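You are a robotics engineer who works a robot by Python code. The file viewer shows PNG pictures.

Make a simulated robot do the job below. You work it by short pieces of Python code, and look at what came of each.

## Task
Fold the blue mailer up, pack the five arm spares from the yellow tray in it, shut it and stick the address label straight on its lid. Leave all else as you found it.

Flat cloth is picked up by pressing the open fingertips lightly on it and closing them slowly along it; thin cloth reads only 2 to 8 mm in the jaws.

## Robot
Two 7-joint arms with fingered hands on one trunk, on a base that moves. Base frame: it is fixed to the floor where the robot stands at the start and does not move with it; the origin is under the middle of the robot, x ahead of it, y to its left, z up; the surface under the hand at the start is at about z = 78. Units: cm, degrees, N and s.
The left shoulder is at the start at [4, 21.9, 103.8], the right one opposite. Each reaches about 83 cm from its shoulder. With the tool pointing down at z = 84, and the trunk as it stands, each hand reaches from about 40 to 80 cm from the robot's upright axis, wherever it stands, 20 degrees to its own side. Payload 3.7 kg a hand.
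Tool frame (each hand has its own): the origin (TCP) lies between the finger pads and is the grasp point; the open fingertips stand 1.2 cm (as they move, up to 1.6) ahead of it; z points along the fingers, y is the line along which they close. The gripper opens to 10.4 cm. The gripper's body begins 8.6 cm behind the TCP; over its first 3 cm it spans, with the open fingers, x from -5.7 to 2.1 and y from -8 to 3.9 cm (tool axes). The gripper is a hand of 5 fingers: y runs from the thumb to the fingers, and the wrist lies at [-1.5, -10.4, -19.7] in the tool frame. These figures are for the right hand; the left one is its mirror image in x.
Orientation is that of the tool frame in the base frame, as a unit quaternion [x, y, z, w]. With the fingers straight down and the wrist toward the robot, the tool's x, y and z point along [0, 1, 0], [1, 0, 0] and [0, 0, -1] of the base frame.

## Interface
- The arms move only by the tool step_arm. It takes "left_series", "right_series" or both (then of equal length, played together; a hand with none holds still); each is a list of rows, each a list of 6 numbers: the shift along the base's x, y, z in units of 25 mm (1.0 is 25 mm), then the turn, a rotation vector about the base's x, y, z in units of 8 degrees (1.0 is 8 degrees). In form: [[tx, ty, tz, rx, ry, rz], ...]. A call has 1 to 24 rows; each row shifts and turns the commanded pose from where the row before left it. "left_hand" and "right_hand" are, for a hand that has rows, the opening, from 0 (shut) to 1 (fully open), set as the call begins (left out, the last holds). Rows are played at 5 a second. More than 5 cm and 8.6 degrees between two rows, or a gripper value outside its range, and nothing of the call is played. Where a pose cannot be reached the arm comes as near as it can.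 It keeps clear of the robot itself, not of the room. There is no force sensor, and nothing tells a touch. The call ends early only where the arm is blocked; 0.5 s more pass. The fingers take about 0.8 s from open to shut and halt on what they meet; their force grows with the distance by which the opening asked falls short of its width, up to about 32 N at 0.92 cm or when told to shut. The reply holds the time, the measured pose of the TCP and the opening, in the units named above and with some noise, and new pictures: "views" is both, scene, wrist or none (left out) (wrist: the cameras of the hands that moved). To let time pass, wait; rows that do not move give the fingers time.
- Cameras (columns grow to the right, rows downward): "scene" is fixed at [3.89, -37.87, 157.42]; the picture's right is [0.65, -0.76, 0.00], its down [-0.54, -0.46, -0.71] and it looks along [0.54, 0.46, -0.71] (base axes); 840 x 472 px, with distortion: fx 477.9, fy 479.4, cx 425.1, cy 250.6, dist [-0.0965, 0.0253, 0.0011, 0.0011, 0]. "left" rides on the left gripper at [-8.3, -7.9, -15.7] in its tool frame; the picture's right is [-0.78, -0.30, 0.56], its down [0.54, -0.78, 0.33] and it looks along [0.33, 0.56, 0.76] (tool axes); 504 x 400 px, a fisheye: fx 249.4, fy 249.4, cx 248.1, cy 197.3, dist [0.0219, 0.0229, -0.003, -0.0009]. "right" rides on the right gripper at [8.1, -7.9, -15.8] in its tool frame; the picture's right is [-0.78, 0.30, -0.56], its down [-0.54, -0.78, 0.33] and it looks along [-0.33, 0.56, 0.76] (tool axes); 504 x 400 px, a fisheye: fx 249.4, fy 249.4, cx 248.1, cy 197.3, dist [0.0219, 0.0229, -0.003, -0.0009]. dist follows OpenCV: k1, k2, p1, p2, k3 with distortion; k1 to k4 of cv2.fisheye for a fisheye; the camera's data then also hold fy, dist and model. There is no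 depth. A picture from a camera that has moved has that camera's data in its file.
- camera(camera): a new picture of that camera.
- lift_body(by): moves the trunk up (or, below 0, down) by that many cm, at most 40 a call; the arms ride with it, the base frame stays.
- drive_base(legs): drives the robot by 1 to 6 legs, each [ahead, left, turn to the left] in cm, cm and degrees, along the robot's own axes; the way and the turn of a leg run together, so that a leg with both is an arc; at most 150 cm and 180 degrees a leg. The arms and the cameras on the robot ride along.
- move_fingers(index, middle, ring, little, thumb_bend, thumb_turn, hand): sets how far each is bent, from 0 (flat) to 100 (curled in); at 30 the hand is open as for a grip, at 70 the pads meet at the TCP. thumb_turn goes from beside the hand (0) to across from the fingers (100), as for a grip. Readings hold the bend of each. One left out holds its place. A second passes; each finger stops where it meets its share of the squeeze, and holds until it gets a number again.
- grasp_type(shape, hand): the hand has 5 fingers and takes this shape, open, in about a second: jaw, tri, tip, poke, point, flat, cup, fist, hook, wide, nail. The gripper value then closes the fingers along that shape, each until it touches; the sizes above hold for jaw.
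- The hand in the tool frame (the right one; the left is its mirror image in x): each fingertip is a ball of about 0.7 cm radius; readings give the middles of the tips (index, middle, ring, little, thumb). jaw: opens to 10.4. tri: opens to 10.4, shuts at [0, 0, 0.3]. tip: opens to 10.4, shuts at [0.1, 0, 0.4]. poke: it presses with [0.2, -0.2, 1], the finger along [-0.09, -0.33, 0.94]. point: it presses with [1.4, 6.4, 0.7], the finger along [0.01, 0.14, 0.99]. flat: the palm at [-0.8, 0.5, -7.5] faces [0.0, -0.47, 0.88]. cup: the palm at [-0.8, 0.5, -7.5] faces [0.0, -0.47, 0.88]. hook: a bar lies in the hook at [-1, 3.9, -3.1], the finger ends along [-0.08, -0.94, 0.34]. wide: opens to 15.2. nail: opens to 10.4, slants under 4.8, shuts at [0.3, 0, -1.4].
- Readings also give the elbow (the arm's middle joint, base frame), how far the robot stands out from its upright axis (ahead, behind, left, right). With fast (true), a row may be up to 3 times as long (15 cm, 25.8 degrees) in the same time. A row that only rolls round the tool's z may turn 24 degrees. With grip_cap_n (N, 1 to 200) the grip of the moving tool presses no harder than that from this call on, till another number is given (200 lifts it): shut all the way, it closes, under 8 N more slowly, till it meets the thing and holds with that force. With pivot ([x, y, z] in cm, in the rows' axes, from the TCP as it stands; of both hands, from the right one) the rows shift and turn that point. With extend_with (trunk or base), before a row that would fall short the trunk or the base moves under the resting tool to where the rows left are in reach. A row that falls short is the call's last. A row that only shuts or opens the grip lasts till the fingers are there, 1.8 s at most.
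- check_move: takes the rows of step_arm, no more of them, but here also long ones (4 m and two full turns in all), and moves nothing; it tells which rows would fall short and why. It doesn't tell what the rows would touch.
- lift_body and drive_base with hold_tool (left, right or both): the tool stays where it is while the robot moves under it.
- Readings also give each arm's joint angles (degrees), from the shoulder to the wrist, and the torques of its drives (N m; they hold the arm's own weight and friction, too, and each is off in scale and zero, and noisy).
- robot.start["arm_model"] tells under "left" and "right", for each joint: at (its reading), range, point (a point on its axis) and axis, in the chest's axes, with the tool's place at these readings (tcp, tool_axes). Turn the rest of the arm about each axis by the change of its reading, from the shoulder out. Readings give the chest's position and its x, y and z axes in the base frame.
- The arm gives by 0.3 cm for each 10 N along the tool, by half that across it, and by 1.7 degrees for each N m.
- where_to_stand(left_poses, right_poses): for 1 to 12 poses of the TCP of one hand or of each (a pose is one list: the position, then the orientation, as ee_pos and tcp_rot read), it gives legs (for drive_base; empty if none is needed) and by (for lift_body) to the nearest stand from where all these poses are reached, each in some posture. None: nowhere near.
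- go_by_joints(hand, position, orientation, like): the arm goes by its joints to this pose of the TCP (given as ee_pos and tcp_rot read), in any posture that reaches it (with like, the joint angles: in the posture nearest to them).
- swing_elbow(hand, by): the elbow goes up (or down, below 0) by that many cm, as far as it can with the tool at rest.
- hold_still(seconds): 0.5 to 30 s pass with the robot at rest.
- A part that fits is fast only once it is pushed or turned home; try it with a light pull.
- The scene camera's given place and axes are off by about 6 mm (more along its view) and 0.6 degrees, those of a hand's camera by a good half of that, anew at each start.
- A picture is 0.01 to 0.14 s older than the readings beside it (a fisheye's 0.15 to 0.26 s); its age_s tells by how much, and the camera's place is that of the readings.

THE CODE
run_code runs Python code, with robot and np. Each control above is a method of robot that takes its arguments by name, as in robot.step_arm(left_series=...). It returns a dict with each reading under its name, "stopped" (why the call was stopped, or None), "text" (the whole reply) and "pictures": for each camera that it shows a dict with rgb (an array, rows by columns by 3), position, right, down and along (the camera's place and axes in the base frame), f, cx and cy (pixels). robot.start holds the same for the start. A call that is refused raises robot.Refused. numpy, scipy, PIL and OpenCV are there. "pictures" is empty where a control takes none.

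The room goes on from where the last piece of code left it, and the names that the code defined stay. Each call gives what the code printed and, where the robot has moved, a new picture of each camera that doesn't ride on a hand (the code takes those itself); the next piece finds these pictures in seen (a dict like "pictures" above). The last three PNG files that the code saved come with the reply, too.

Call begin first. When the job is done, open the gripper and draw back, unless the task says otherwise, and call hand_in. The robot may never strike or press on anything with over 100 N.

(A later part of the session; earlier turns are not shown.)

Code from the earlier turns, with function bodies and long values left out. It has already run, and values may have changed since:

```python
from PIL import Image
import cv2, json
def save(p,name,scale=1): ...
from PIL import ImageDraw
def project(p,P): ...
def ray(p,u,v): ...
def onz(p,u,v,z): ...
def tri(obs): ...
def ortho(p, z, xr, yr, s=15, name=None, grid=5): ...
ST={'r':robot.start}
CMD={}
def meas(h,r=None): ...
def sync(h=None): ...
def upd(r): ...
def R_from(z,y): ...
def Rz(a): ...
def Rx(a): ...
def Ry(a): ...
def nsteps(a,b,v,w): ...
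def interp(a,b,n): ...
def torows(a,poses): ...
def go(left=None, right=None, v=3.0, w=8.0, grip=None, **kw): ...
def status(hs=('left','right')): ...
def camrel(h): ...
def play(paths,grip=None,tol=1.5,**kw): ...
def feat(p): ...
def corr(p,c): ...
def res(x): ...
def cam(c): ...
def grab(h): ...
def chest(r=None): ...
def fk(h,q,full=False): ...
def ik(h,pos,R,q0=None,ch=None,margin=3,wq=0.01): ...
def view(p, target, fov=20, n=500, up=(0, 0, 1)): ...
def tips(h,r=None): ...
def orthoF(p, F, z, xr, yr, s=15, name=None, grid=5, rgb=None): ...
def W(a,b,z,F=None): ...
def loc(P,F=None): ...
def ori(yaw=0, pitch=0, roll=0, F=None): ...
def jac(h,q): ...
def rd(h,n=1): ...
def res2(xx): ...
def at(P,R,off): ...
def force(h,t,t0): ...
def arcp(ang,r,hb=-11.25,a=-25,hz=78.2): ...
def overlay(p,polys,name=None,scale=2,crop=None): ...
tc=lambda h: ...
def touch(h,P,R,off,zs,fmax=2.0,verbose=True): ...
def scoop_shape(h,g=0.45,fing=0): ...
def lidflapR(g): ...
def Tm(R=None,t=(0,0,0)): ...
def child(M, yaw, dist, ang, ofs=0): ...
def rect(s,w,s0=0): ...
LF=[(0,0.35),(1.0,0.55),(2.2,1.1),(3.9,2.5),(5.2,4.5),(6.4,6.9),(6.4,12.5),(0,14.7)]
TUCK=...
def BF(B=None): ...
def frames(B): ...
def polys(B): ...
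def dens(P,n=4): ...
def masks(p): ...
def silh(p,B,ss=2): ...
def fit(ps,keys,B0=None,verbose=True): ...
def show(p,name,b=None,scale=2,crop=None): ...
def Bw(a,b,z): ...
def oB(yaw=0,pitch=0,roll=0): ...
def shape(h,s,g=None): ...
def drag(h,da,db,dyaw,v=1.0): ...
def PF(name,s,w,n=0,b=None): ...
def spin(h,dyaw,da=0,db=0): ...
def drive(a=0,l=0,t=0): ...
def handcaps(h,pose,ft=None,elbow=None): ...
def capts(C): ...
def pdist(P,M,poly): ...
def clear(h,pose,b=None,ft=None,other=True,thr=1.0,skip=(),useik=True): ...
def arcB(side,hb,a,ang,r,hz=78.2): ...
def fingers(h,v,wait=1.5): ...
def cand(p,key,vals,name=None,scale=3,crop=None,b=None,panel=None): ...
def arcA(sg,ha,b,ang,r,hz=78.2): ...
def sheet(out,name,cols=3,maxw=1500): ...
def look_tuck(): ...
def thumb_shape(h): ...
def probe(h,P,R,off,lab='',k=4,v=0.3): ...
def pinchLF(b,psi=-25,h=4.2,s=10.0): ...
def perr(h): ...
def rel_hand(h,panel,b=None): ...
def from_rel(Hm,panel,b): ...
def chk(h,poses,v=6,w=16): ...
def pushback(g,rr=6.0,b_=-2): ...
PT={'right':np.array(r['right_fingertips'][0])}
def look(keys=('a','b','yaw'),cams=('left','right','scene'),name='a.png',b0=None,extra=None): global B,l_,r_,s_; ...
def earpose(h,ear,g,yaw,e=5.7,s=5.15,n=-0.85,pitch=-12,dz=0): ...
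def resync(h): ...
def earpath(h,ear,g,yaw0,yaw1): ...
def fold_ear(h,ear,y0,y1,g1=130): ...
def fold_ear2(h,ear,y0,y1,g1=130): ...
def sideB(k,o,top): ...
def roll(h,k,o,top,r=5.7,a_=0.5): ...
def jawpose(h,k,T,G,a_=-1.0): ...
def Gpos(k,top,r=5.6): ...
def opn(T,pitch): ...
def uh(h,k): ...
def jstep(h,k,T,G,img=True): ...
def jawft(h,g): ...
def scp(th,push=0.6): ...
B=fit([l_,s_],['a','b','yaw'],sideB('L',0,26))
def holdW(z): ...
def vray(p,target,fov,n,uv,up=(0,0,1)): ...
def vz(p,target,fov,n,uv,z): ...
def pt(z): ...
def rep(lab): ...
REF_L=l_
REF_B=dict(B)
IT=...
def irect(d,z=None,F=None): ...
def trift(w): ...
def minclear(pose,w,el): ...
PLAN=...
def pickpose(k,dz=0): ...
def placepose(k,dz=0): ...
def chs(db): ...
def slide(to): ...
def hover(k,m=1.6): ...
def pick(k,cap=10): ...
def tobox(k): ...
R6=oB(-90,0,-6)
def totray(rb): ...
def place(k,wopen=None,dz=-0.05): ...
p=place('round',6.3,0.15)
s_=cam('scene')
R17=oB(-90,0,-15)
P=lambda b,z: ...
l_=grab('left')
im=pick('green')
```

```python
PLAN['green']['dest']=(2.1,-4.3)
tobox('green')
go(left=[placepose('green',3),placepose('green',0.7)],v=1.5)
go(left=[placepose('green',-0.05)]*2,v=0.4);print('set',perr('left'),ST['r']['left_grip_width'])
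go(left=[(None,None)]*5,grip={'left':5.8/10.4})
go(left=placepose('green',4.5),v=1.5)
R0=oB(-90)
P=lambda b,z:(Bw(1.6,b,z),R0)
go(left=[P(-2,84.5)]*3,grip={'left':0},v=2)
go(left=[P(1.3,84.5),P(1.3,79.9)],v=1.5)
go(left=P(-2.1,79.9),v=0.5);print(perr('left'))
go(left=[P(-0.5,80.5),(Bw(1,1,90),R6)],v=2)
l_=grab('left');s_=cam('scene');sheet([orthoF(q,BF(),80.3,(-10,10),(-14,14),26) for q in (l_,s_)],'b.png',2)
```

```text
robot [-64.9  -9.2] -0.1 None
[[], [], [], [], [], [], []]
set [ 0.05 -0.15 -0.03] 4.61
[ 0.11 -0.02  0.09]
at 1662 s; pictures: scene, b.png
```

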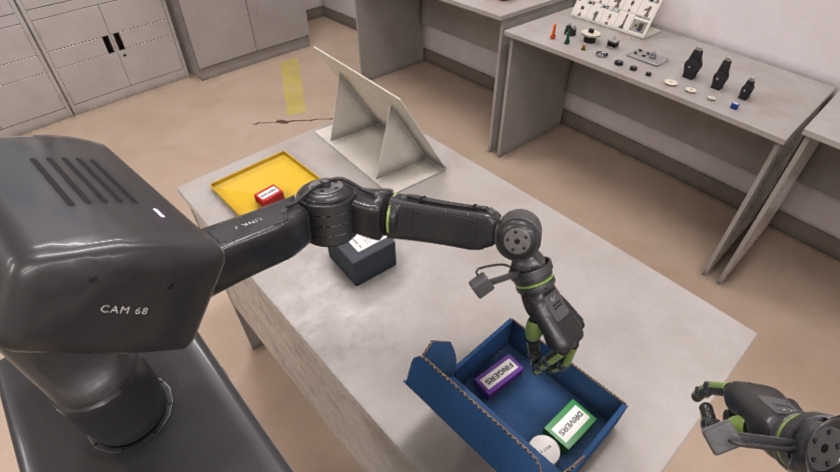

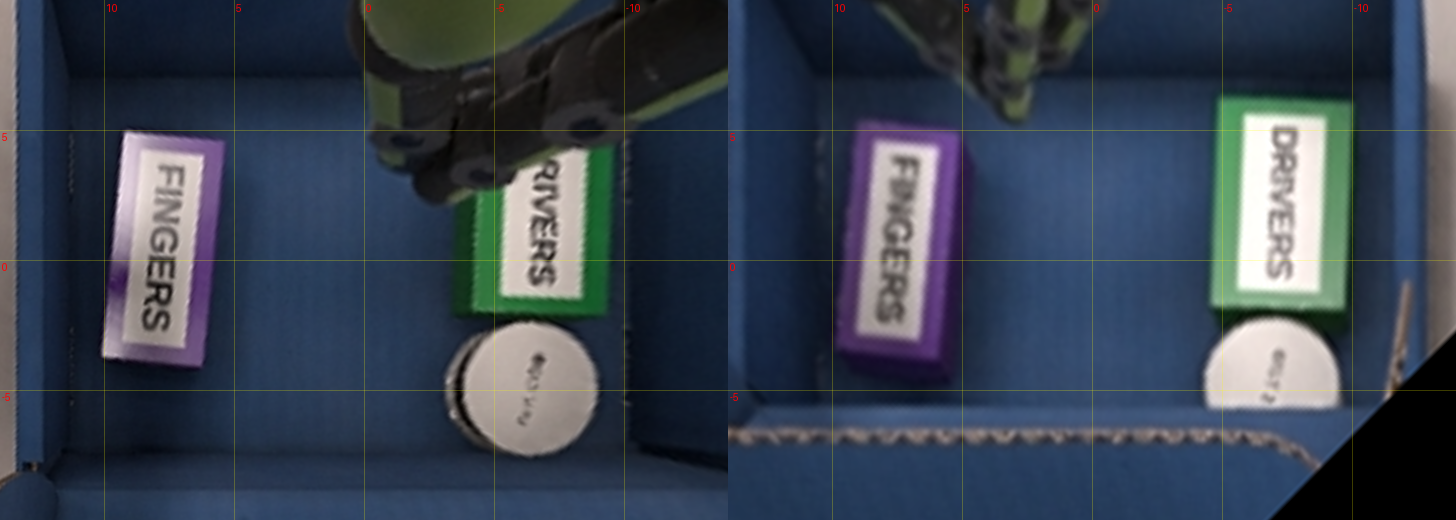

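```python
PLAN['red']['dest']=(-4.0,1.0);PLAN['blue']['dest']=(2.7,0.6)
totray(3)
go(left=(W(-21,58,92),ori(55)),v=3)
hover('red',1.4).save('a.png')
```

```text
robot [-65.4   3.5] 0.2 None
at 1677 s; pictures: scene, a.png
```

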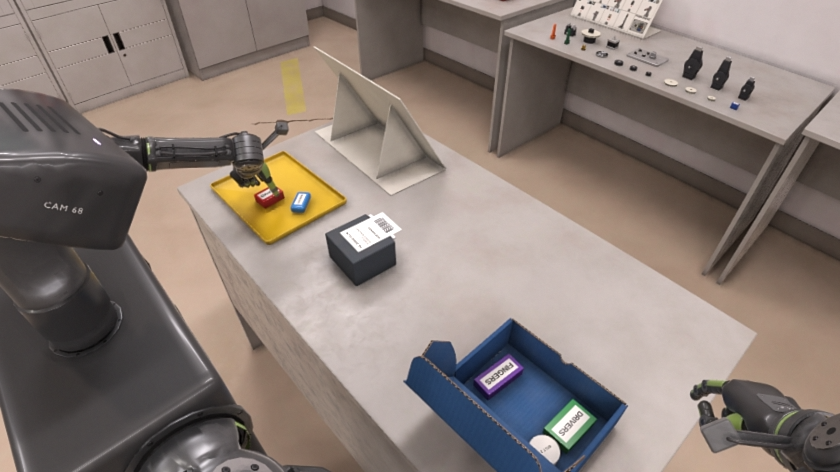

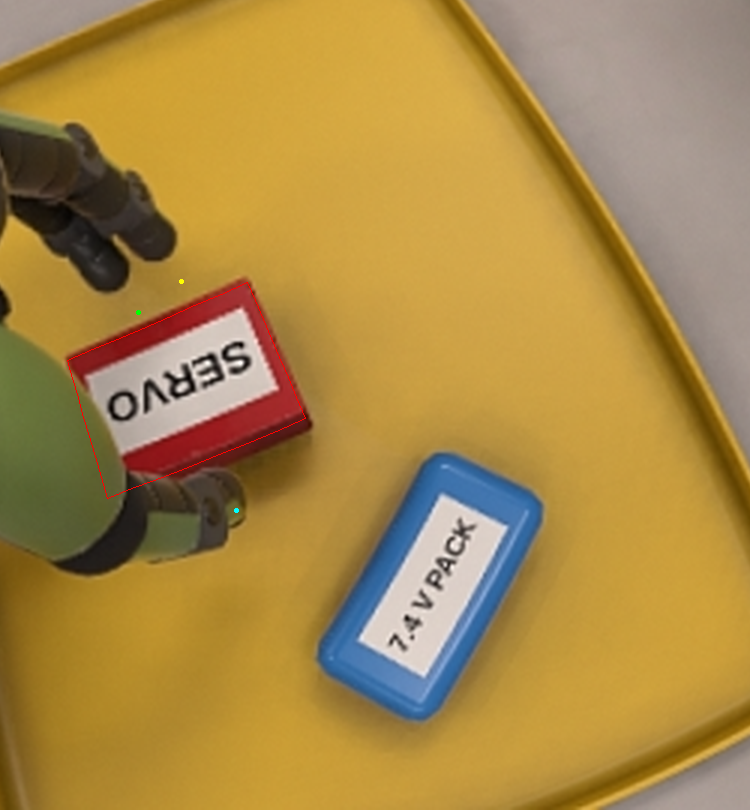

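```python
PLAN['red']['z']=80.05
im=pick('red');im.save('a.png')
```

```text
down [ 0.07  0.16 -0.15]
grip 4.03 [ 0.07  0.17 -0.17]
lifted 4.02
at 1686 s; pictures: scene, a.png
```

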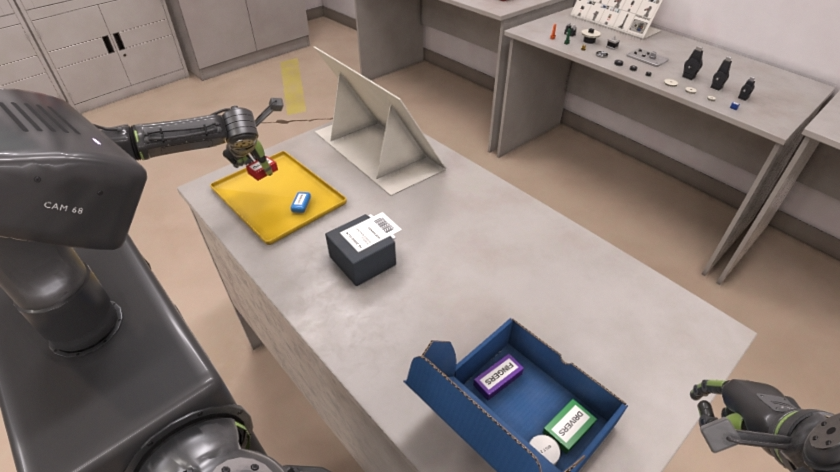

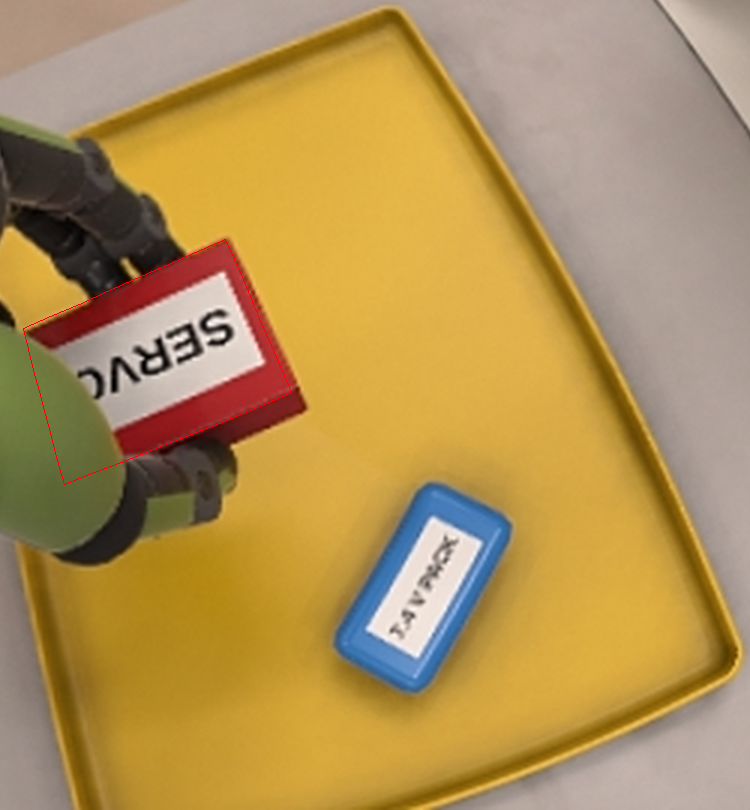

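```python
tobox('red')
print(ST['r']['left_grip_width'],[clear('left',placepose('red',dz),ft=trift(5.6),thr=0.5,skip=('base',)) for dz in (0,4,8)])
p=place('red',5.6,-0.1)
s_=cam('scene');sheet([orthoF(q,BF(),80.5,(-10,10),(-14,14),26) for q in (p,s_)],'b.png',2)
totray(9)
go(left=(W(-16,52,92),ori(-30)),v=3)
hover('blue',1.4).save('a.png')
```

```text
robot [-65.1  -9.3] -0.0 None
[[], [], [], [], [], [], []]
3.94 [[], [], []]
set [-0.04  0.    0.04] 3.91
5.75
robot [-64.9   8.8] -0.0 None
at 1719 s; pictures: scene, b.png, a.png
```

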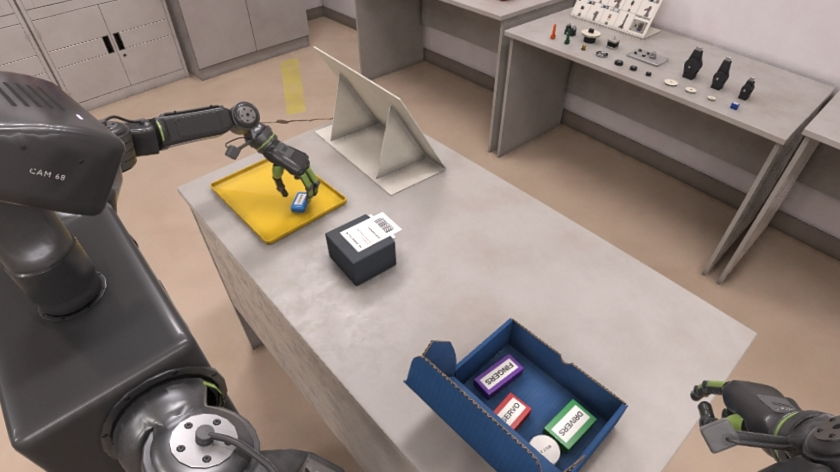

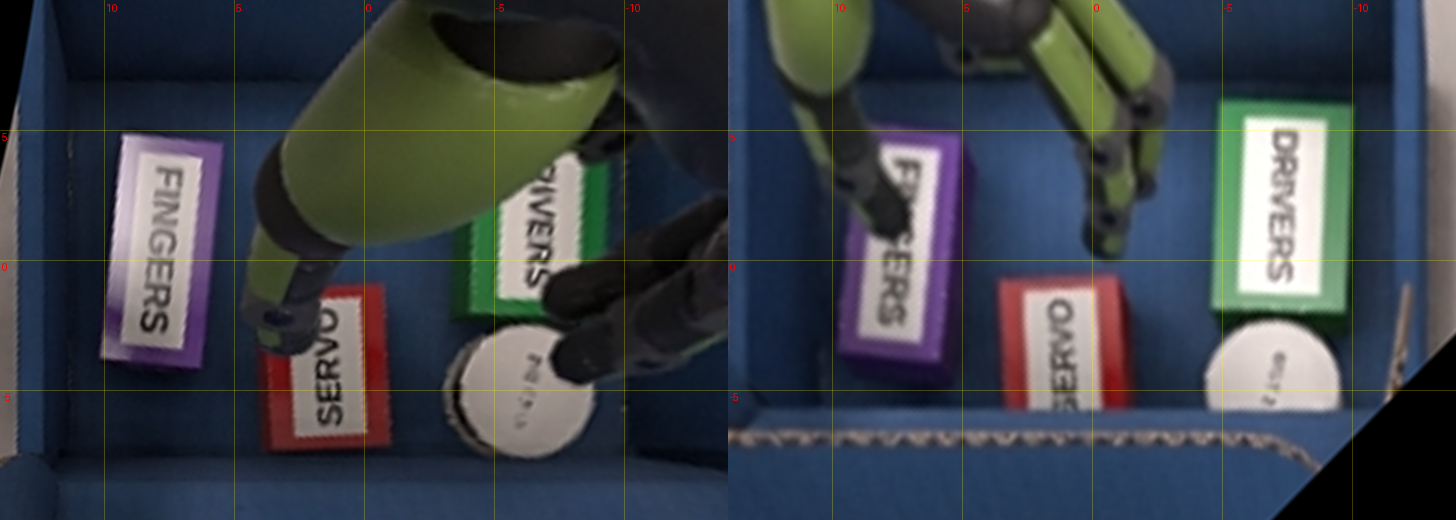

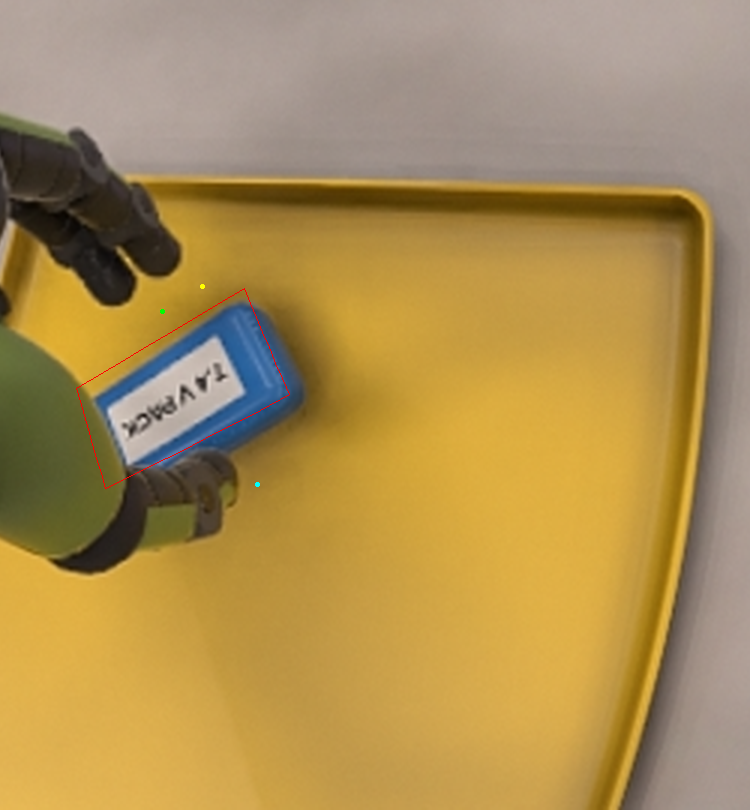

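```python
PLAN['blue'].update(off=0.8,dest=(2.65,0.6),z=79.6)
IT['blue']['a']-=0.15*np.cos(np.radians(-52));IT['blue']['b']-=0.15*np.sin(np.radians(-52))
go(left=pickpose('blue',3.2))
im=pick('blue',15);im.save('a.png')
```

```text
down [ 0.23 -0.01  0.02]
grip 3.28 [0.23 0.   0.01]
lifted 3.29
at 1728 s; pictures: scene, a.png
```

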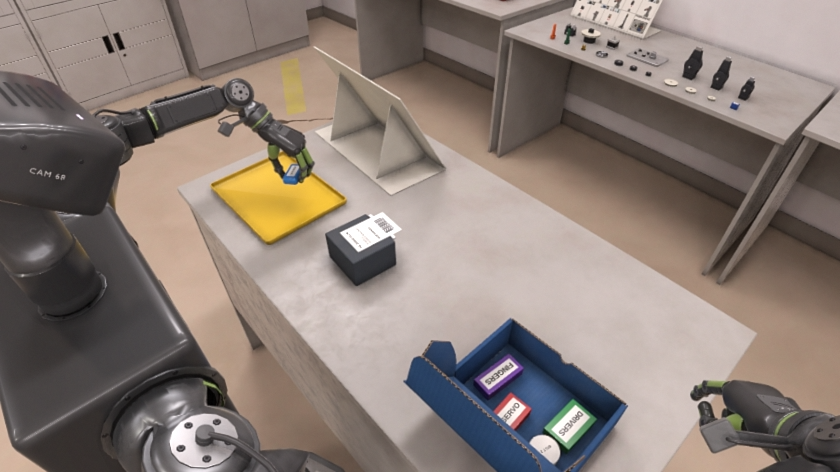

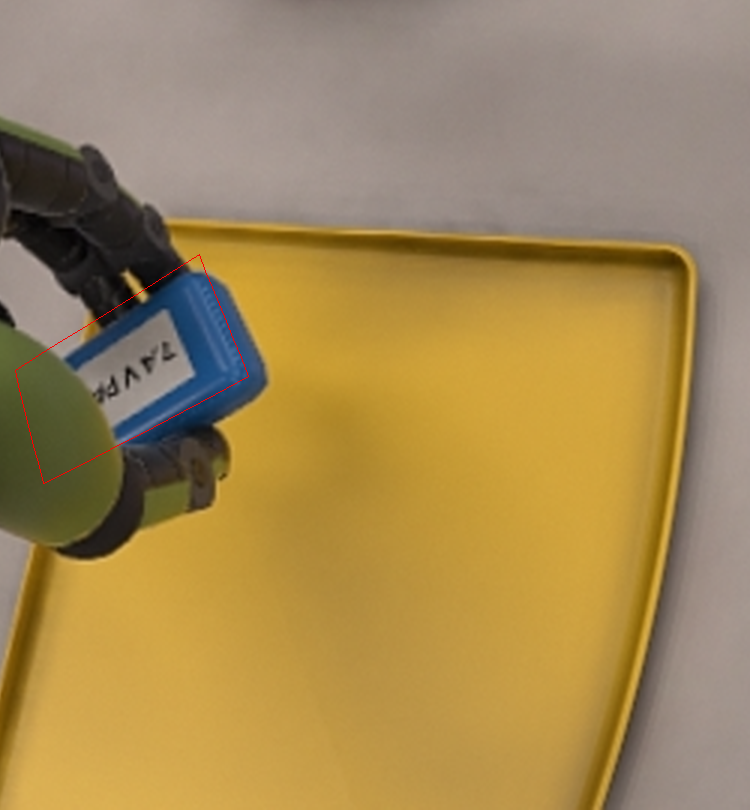

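```python
tobox('blue')
print(ST['r']['left_grip_width'],[clear('left',placepose('blue',dz),ft=trift(4.7),thr=0.5,skip=('base',)) for dz in (0,4,8)])
p=place('blue',4.7,-0.05)
go(left=(Bw(3,14,93),oB(-90)),v=3,grip={'left':0.5},grip_cap_n=200)
look(keys=('a','b','yaw','front','back','lid'),name='a.png')
sheet([orthoF(q,BF(),80.5,(-10,10),(-14,14),26) for q in (p,s_)],'b.png',2)
sheet([view(REF_L,W(*[0,-11.7,81],BF(REF_B)),34,750),view(l_,Bw(0,-11.7,81),34,750)],'c.png',2)
```

```text
robot [-66.   -8.8] -0.0 None
[[], [], [], [], [], [], []]
3.1 [[], [], []]
set [-0.09 -0.05  0.01] 3.1
4.65
fit {'a': -16.07, 'b': -21.3, 'yaw': 1.26, 'front': 90.0, 'back': 86.0, 'lid': -40.0} 11691 10759
at 1750 s; pictures: scene, a.png, b.png, c.png
```

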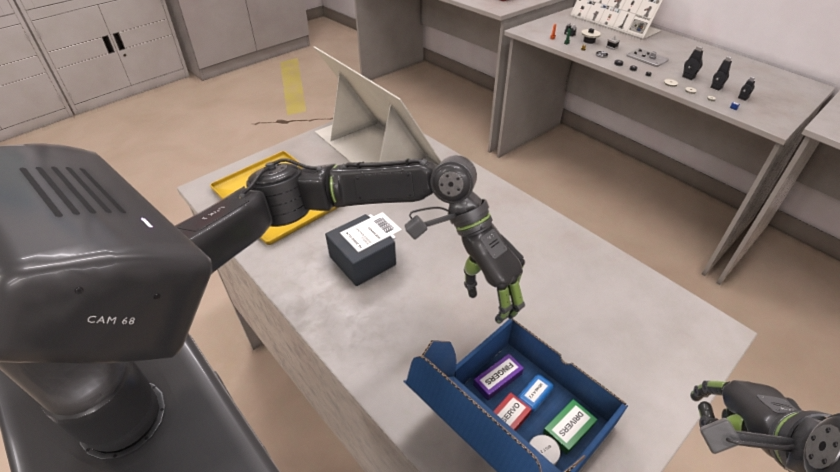

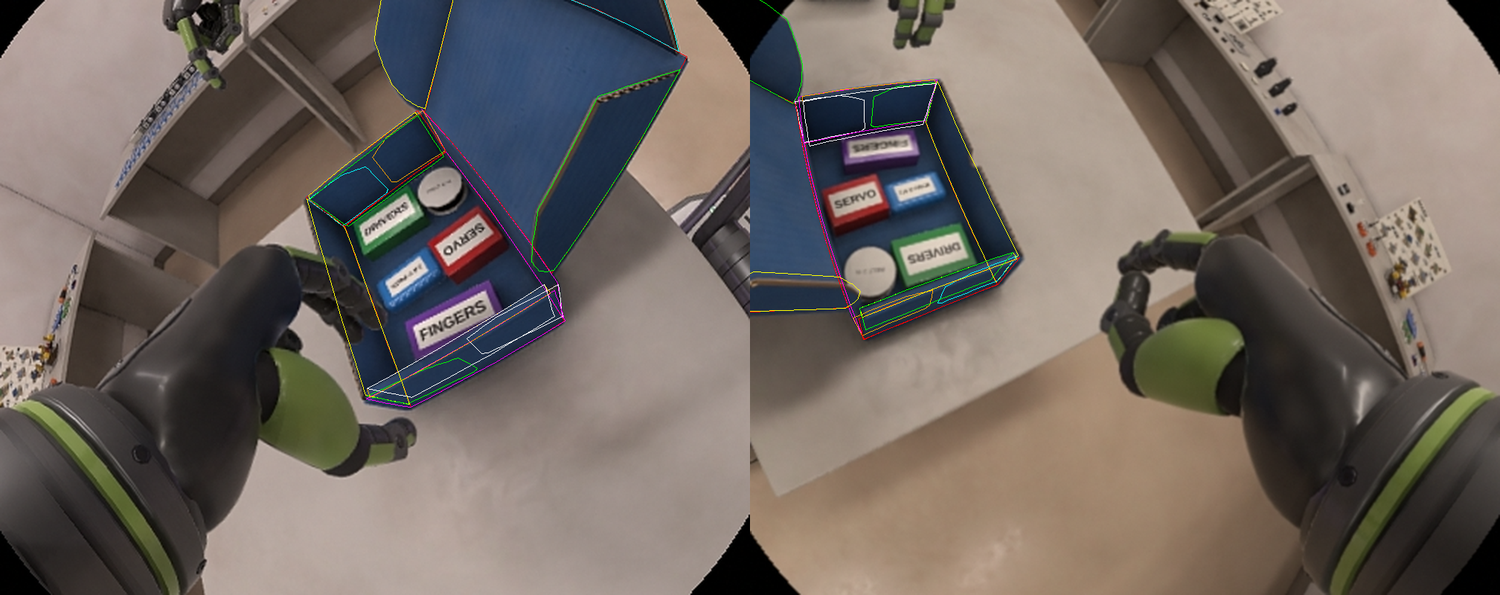

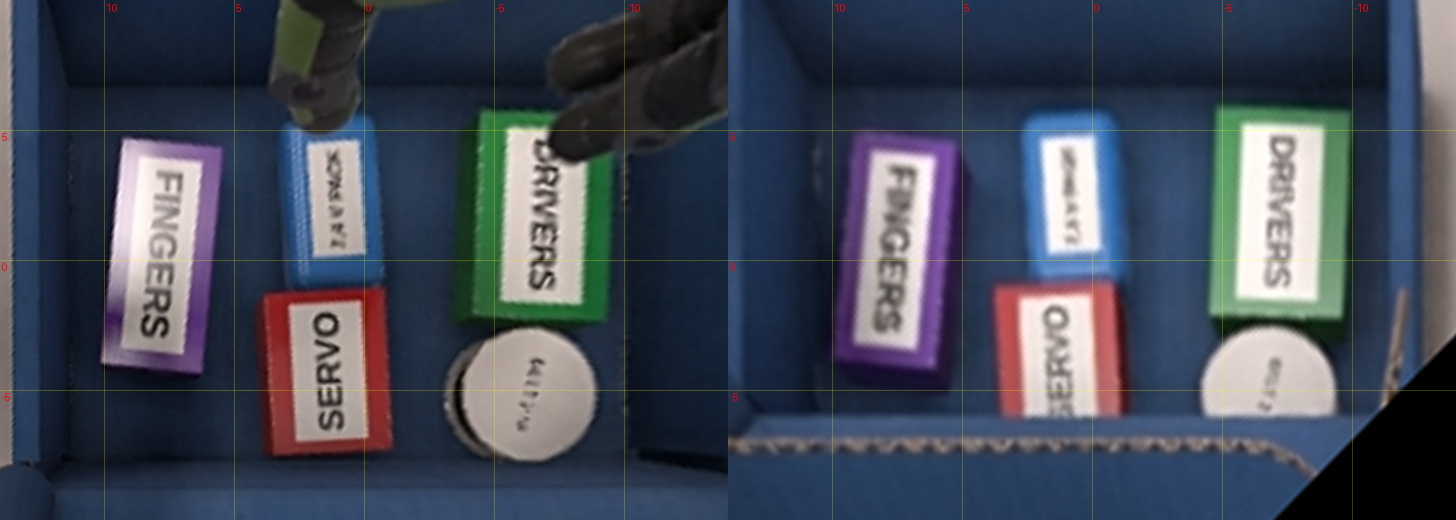

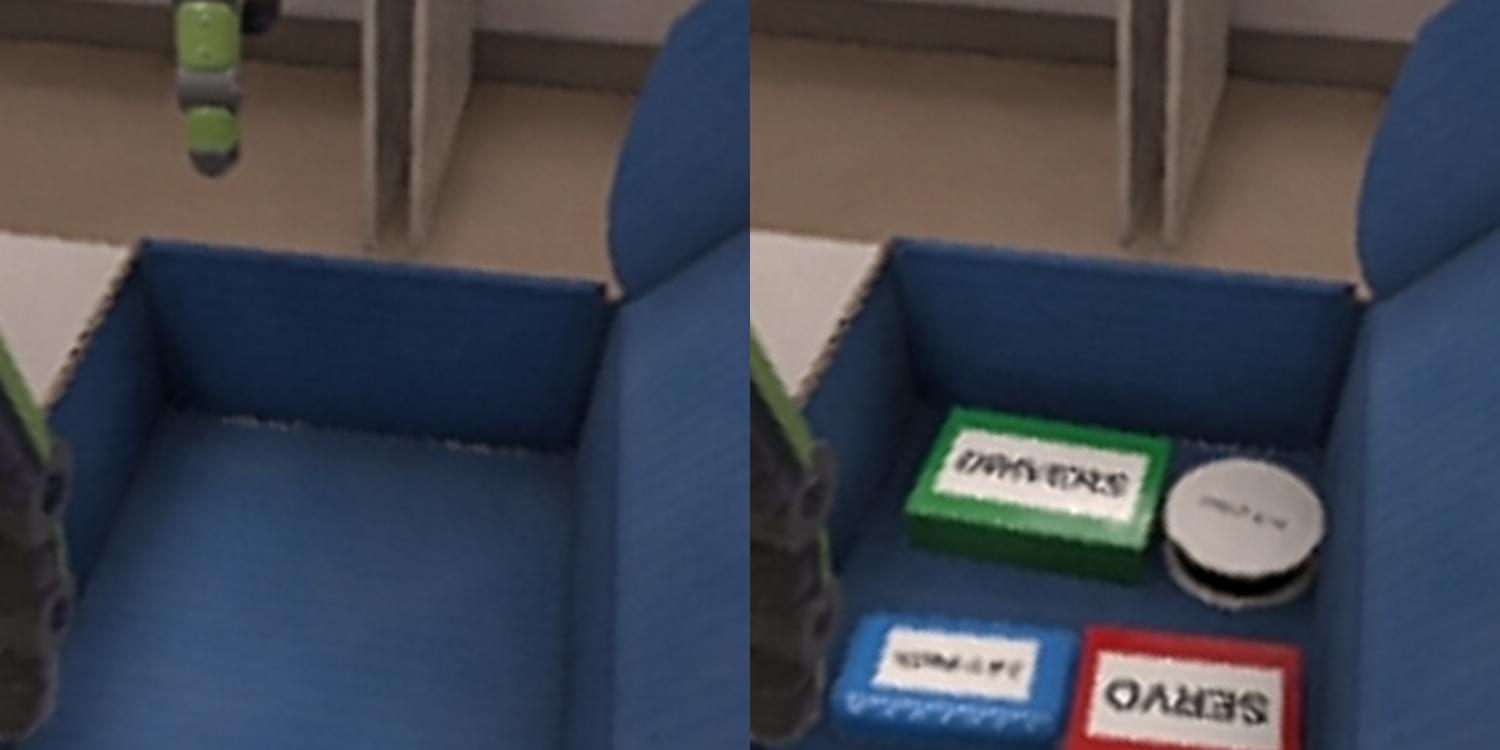

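```python
print(LF,TUCK)
r_=cam('right')
def panelview(p,name,sr,wr,s=30,b=None):
    M=frames(b or B)[name][0]
    S,Wd=np.meshgrid(np.arange(sr[1],sr[0],-1/s),np.arange(wr[1],wr[0],-1/s),indexing='ij')
    P=M[:3,3]+S[...,None]*M[:3,0]+Wd[...,None]*M[:3,1]
    uv=project(p,P).astype(np.float32);im=Image.fromarray(cv2.remap(p['rgb'],uv[...,0],uv[...,1],cv2.INTER_CUBIC));d=ImageDraw.Draw(im,'RGBA')
    poly=np.array(frames(b or B)[name][1]);d.line([((wr[1]-w)*s,(sr[1]-e)*s) for e,w in list(poly)+[poly[0]]],fill=(255,255,0,160))
    return im
sheet([panelview(l_,'lfL',(-1,8),(-1,17),40),panelview(l_,'lfR',(-1,8),(-17,1),40)],'a.png',2)
```

```text
[(0, 0.35), (1.0, 0.55), (2.2, 1.1), (3.9, 2.5), (5.2, 4.5), (6.4, 6.9), (6.4, 12.5), (0, 14.7)] [(0, -10.75), (4.5, -10.75), (5.6, -10.45), (6.4, -9.65), (6.7, -8.55), (6.7, 8.55), (6.4, 9.65), (5.6, 10.45), (4.5, 10.75), (0, 10.75)]
at 1750 s; pictures: a.png
```

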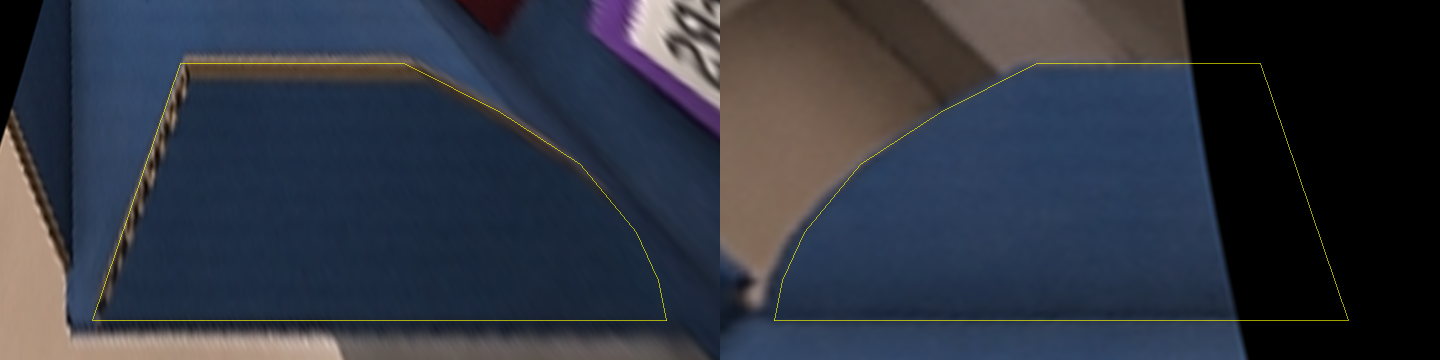

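```python
go(left=(Bw(3,22,95),oB(-80)),v=3)
slide(-21)
def LB(phi,back=87,**k): return dict(B,back=back,lid=180-phi-back,**k)
def lidpush(phi,s=14.2,b_=-9.3,back=87):
    bb=LB(phi,back);M=frames(bb)['lid'][0]
    P=PF('lid',s,0,-0.85,bb)+(Bw(0,b_,0)-Bw(0,0,0))
    rl=np.interp(phi,[55,90,134],[0,-5,-30])
    return at(P,oB(90,30,rl),PT['right'])
hl=lambda z,rl=-18: at(Bw(5,11.98,z),oB(-90,0,rl),np.array([0,0,0.38]))
print(clear('left',hl(83.5),ft=trift(0.9),skip=('oL','iL','sL','efL')),ik('left',*hl(83.5))[0].round())
for phi in (140,134,120,105,90,75,65,55):
    p=lidpush(phi);print(phi,loc(p[0]+p[1].apply(PT['right']),BF()).round(1),clear('right',p,LB(phi),other=hl(83.5),thr=0.6),'| L',clear('left',hl(83.5),LB(phi),ft=trift(0.9),skip=('oL','iL','sL','efL'),other=False),ik('right',*p)[0].round())
```

```text
robot [-65.2 -21. ] -0.0 None
[('front', 'f1', 0.3)] [ 73.  21. -73.  43. 112. -87. -65.]
140 [-19.7  -9.3  94.1] [('lid', 't0', -0.6), ('lfR', 't0', 0.5), ('tuck', 't0', -0.6)] | L [('front', 'f1', 0.3)] [ -8.  58.   1. 131. 114. -56. -87.]
134 [-18.8  -9.3  95.2] [('lid', 't0', -0.5), ('lfR', 't0', 0.5), ('tuck', 't0', -0.5)] | L [('front', 'f1', 0.3)] [ -3.  58.   0. 130. 114. -57. -84.]
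120 [-16.1  -9.3  97.5] [('lid', 't0', -0.4), ('lfR', 't0', 0.6), ('tuck', 't0', -0.4)] | L [('front', 'f1', 0.3)] [ 12.  55.  -7. 124. 113. -65. -72.]
105 [-12.8  -9.3  99.1] [('lid', 't0', -0.2), ('tuck', 't0', -0.2)] | L [('front', 'f1', 0.3)] [ 25.  50. -13. 115. 113. -73. -63.]
90 [-9.1 -9.3 99.8] [('lid', 't0', -0.1), ('tuck', 't0', -0.1)] | L [('front', 'f1', 0.3)] [ 35.  44. -18. 104. 113. -80. -57.]
75 [-5.4 -9.3 99.5] [('lid', 't0', -0.1), ('tuck', 't0', 0.2)] | L [('front', 'f1', 0.3)] [ 41.  40. -21.  94. 111. -84. -59.]
65 [-3.1 -9.3 98.8] [('lid', 't0', -0.1), ('tuck', 't0', 0.3)] | L [('front', 'f1', 0.3)] [ 44.  37. -23.  87. 110. -86. -61.]
55 [-0.8 -9.3 97.7] [('lid', 't0', -0.1), ('tuck', 't0', 0.4)] | L [('front', 'f1', 0.3)] [ 47.  34. -25.  79. 109. -88. -64.]
at 1754 s; pictures: scene
```

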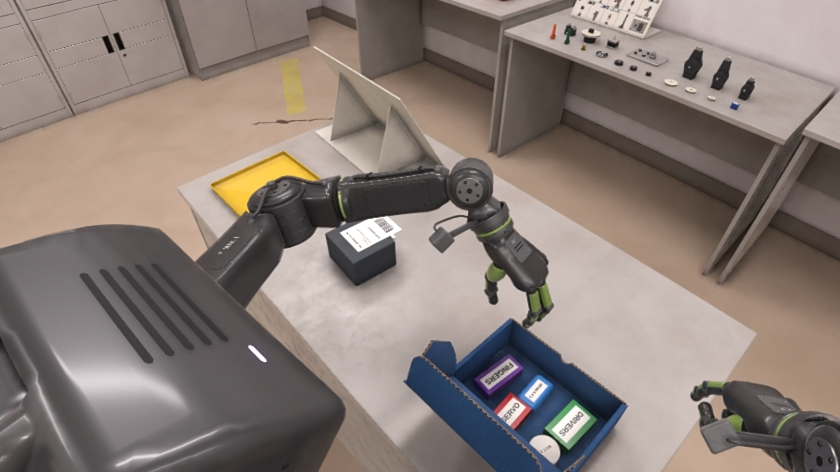

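```python
look(cams=('left','scene'),name=None)
hl=lambda z,rl=-18: at(Bw(4.4,11.98,z),oB(-90,0,rl),np.array([0,0,0.38]))
go(left=[hl(91)]*2,grip={'left':0.3},v=3)
print([clear('left',hl(z),ft=trift(3.1),thr=0.5) for z in (88,85,83.8)])
go(left=hl(83.8),v=1.5)
go(left=[(None,None)]*6,grip={'left':0.0},grip_cap_n=25);print(ST['r']['left_grip_width'],perr('left'))
p=lidpush(147);side=Bw(0,-8,0)-Bw(0,0,0)
pre=(p[0]+side,p[1])
c=[clear('right',q,thr=1) for q in interp(CMD['right'],pre,5)+interp(pre,p,3)];print(c)
go(right=pre,v=3)
look(keys=('a','b','yaw','lid'),name='a.png');print(B)
```

```text
fit {'a': -16.12, 'b': -21.3, 'yaw': 1.26} 7443 7440
[[], [], [('front', 'f2', 0.4)]]
0.18 [ 0.02  0.12 -0.05]
[[], [], [], [], [], [], [], []]
fit {'a': -16.25, 'b': -21.05, 'yaw': -0.24, 'lid': -40.0} 10616 9124
{'a': -16.25, 'b': -21.05, 'yaw': -0.24, 'front': 90.0, 'back': 86.0, 'lid': -40.0, 'tuck': 60.0, 'lfL': 80, 'lfR': 80, 'efL': 88, 'efR': 90, 'ebL': 94, 'ebR': 90, 'oL': 90, 'sL': 90, 'iL': 90, 'oR': 90, 'sR': 90, 'iR': 90}
at 1766 s; pictures: scene, a.png
```

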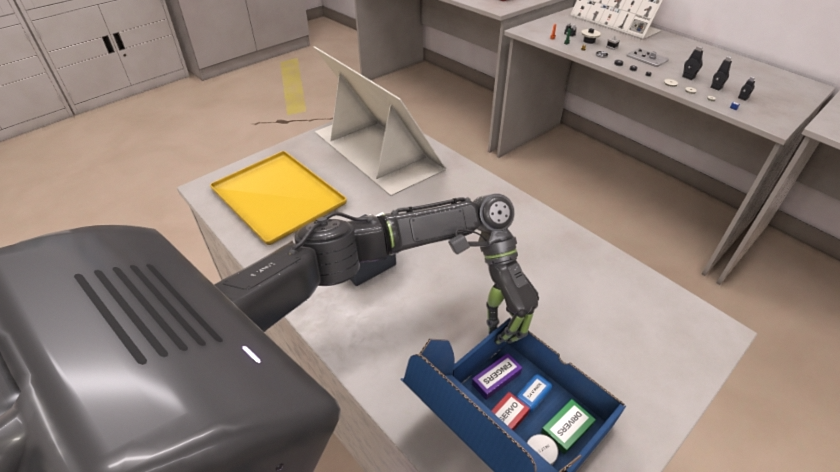

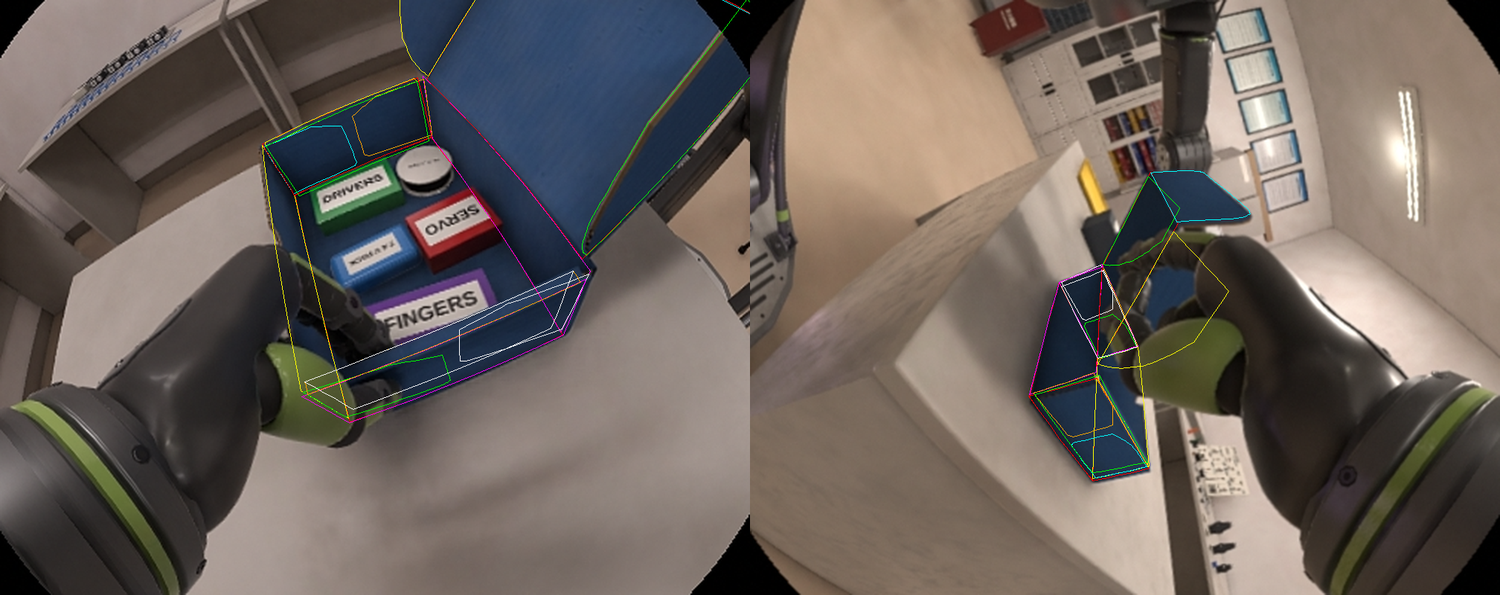

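```python
go(right=lidpush(147),v=1.5)
go(right=[lidpush(f) for f in (140,132,124,116,108,100)],v=1,w=5)
print(perr('right'),perr('left'))
Bo=dict(B)
look(keys=('a','b','yaw','lid'),b0=LB(99),name='a.png')
```

```text
[-0.08  0.37 -0.01] [ 0.03  0.1  -0.04]
fit {'a': -16.07, 'b': -21.0, 'yaw': 0.66, 'lid': -9.0} 6816 6223
at 1773 s; pictures: scene, a.png
```

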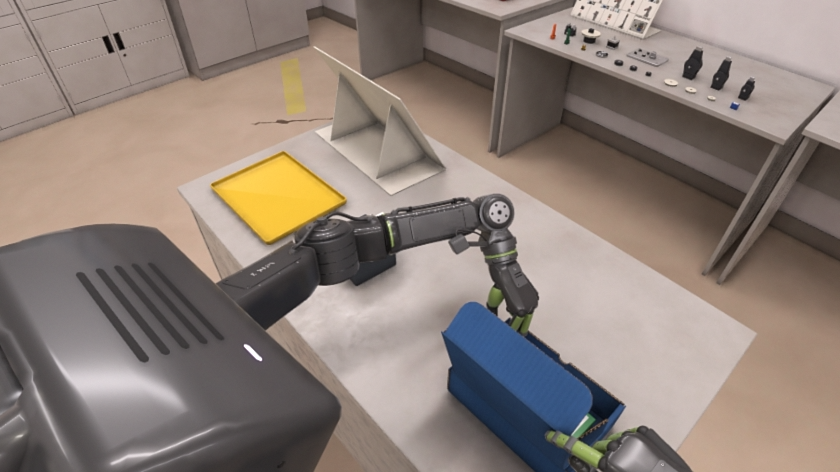

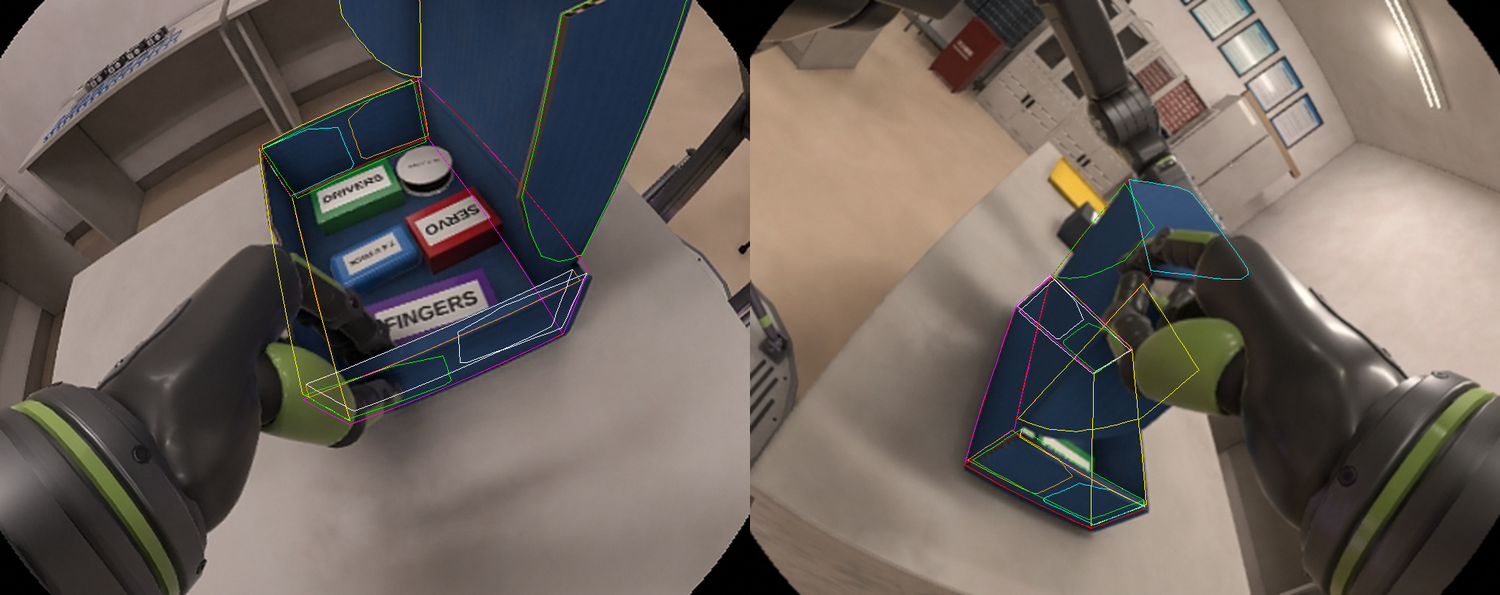

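```python
ims=[];ims2=[]
def flapviews():
    l=cam('left');r=cam('right');return view(l,Bw(-5,11.6,86.5),30,390),view(r,Bw(-5,-11.6,86.5),28,390)
go(right=[lidpush(f,back=88) for f in (92,84,77,72)],v=1,w=5)
for f in (72,68,64,61):
    go(right=[lidpush(f,back=88)]*2,v=0.6)
    t=loc(tips('right')[0],BF());print(f,perr('right'),perr('left'),np.degrees(np.arctan2(t[2]-85.6,t[0]+8.15)).round(1)-3.4)
    a,b=flapviews();ims.append(a);ims2.append(b)
sheet(ims+ims2,'a.png',4)
```

```text
72 [-0.09  0.4  -0.06] [ 0.04  0.09 -0.04] 72.39999999999999
68 [-0.12  0.24 -0.1 ] [ 0.05  0.09 -0.03] 68.6
64 [ 0.03  0.19 -0.14] [ 0.06  0.2  -0.03] 63.6
61 [-0.16  0.24 -0.08] [0.05 0.15 0.02] 61.199999999999996
at 1787 s; pictures: scene, a.png
```

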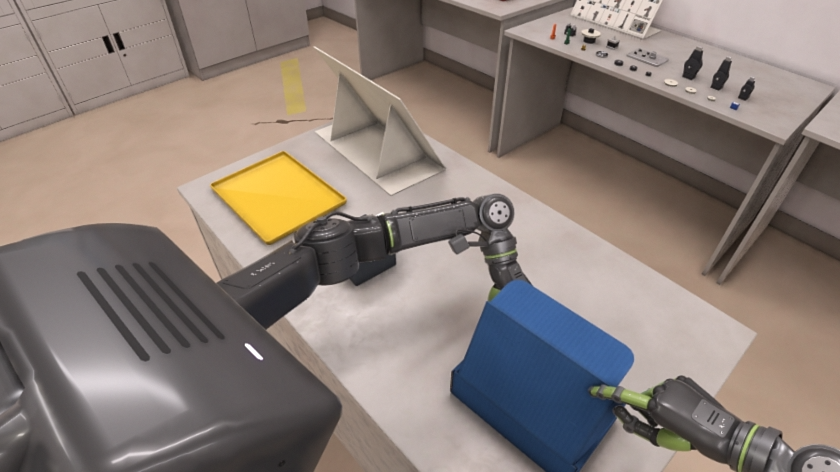

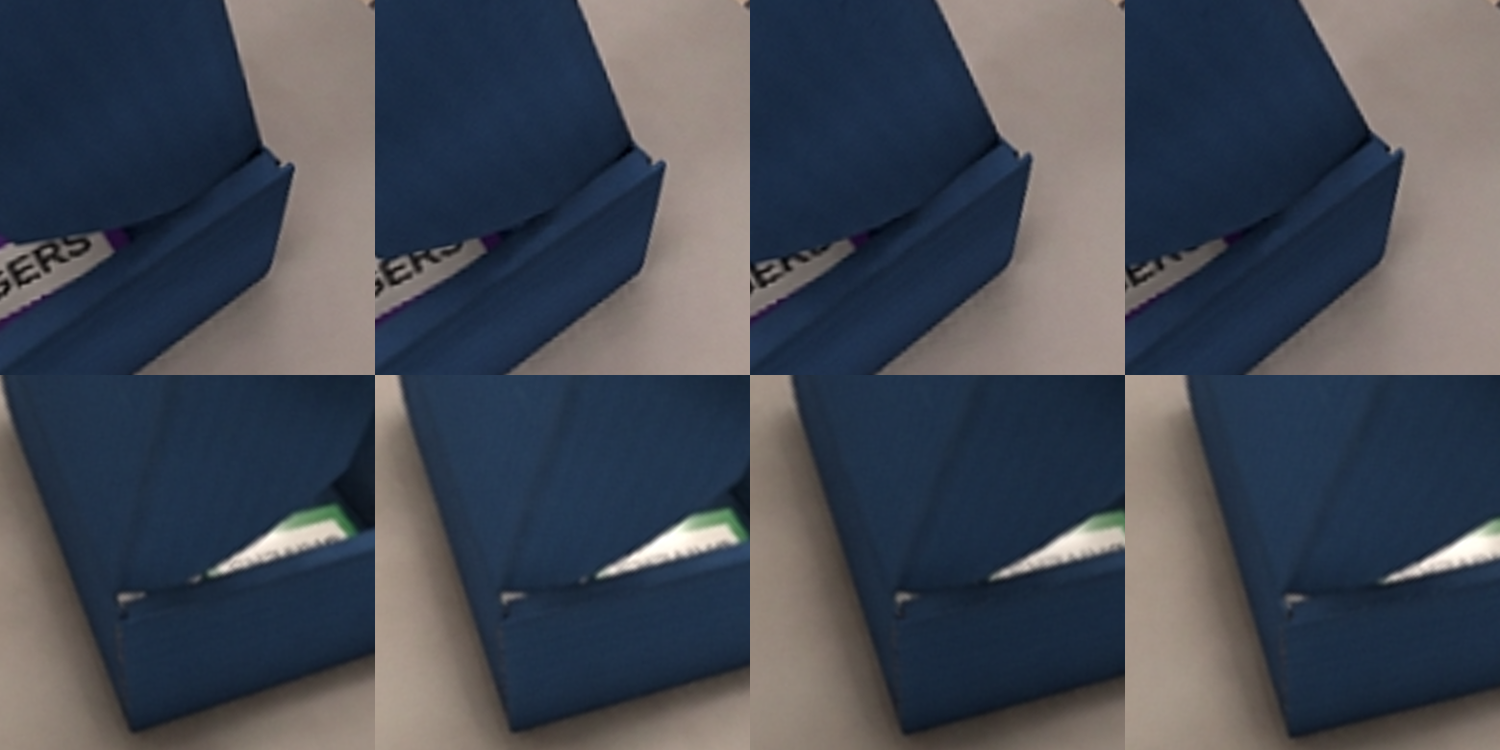

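```python
ims=[];ims2=[]
for f in (57,53,50,47): print(f,clear('left',CMD['left'],LB(f,89,lfL=87),skip=('oL','iL','sL','efL','front'),other=False,thr=1.5))
for f in (58,55,52):
    go(right=[lidpush(f,back=89)]*2,v=0.6)
    t=loc(tips('right')[0],BF());print(f,perr('right'),perr('left'),np.degrees(np.arctan2(t[2]-85.6,t[0]+8.05)).round(1)-3.4)
    a,b=flapviews();ims.append(a);ims2.append(b)
sheet(ims+ims2,'a.png',3)
look(keys=None,b0=LB(52,89,lfL=86,lfR=86),name='b.png')
```

```text
57 []
53 []
50 [('tuck', 'palm', 1.0)]
47 [('tuck', 'palm', 0.1)]
58 [-0.03  0.29 -0.01] [ 0.05  0.16 -0.05] 58.0
55 [-0.21  0.37  0.18] [ 0.02  0.18 -0.05] 56.9
52 [-0.04  0.22  0.  ] [ 0.13  0.1  -0.13] 51.9
at 1796 s; pictures: scene, a.png, b.png
```

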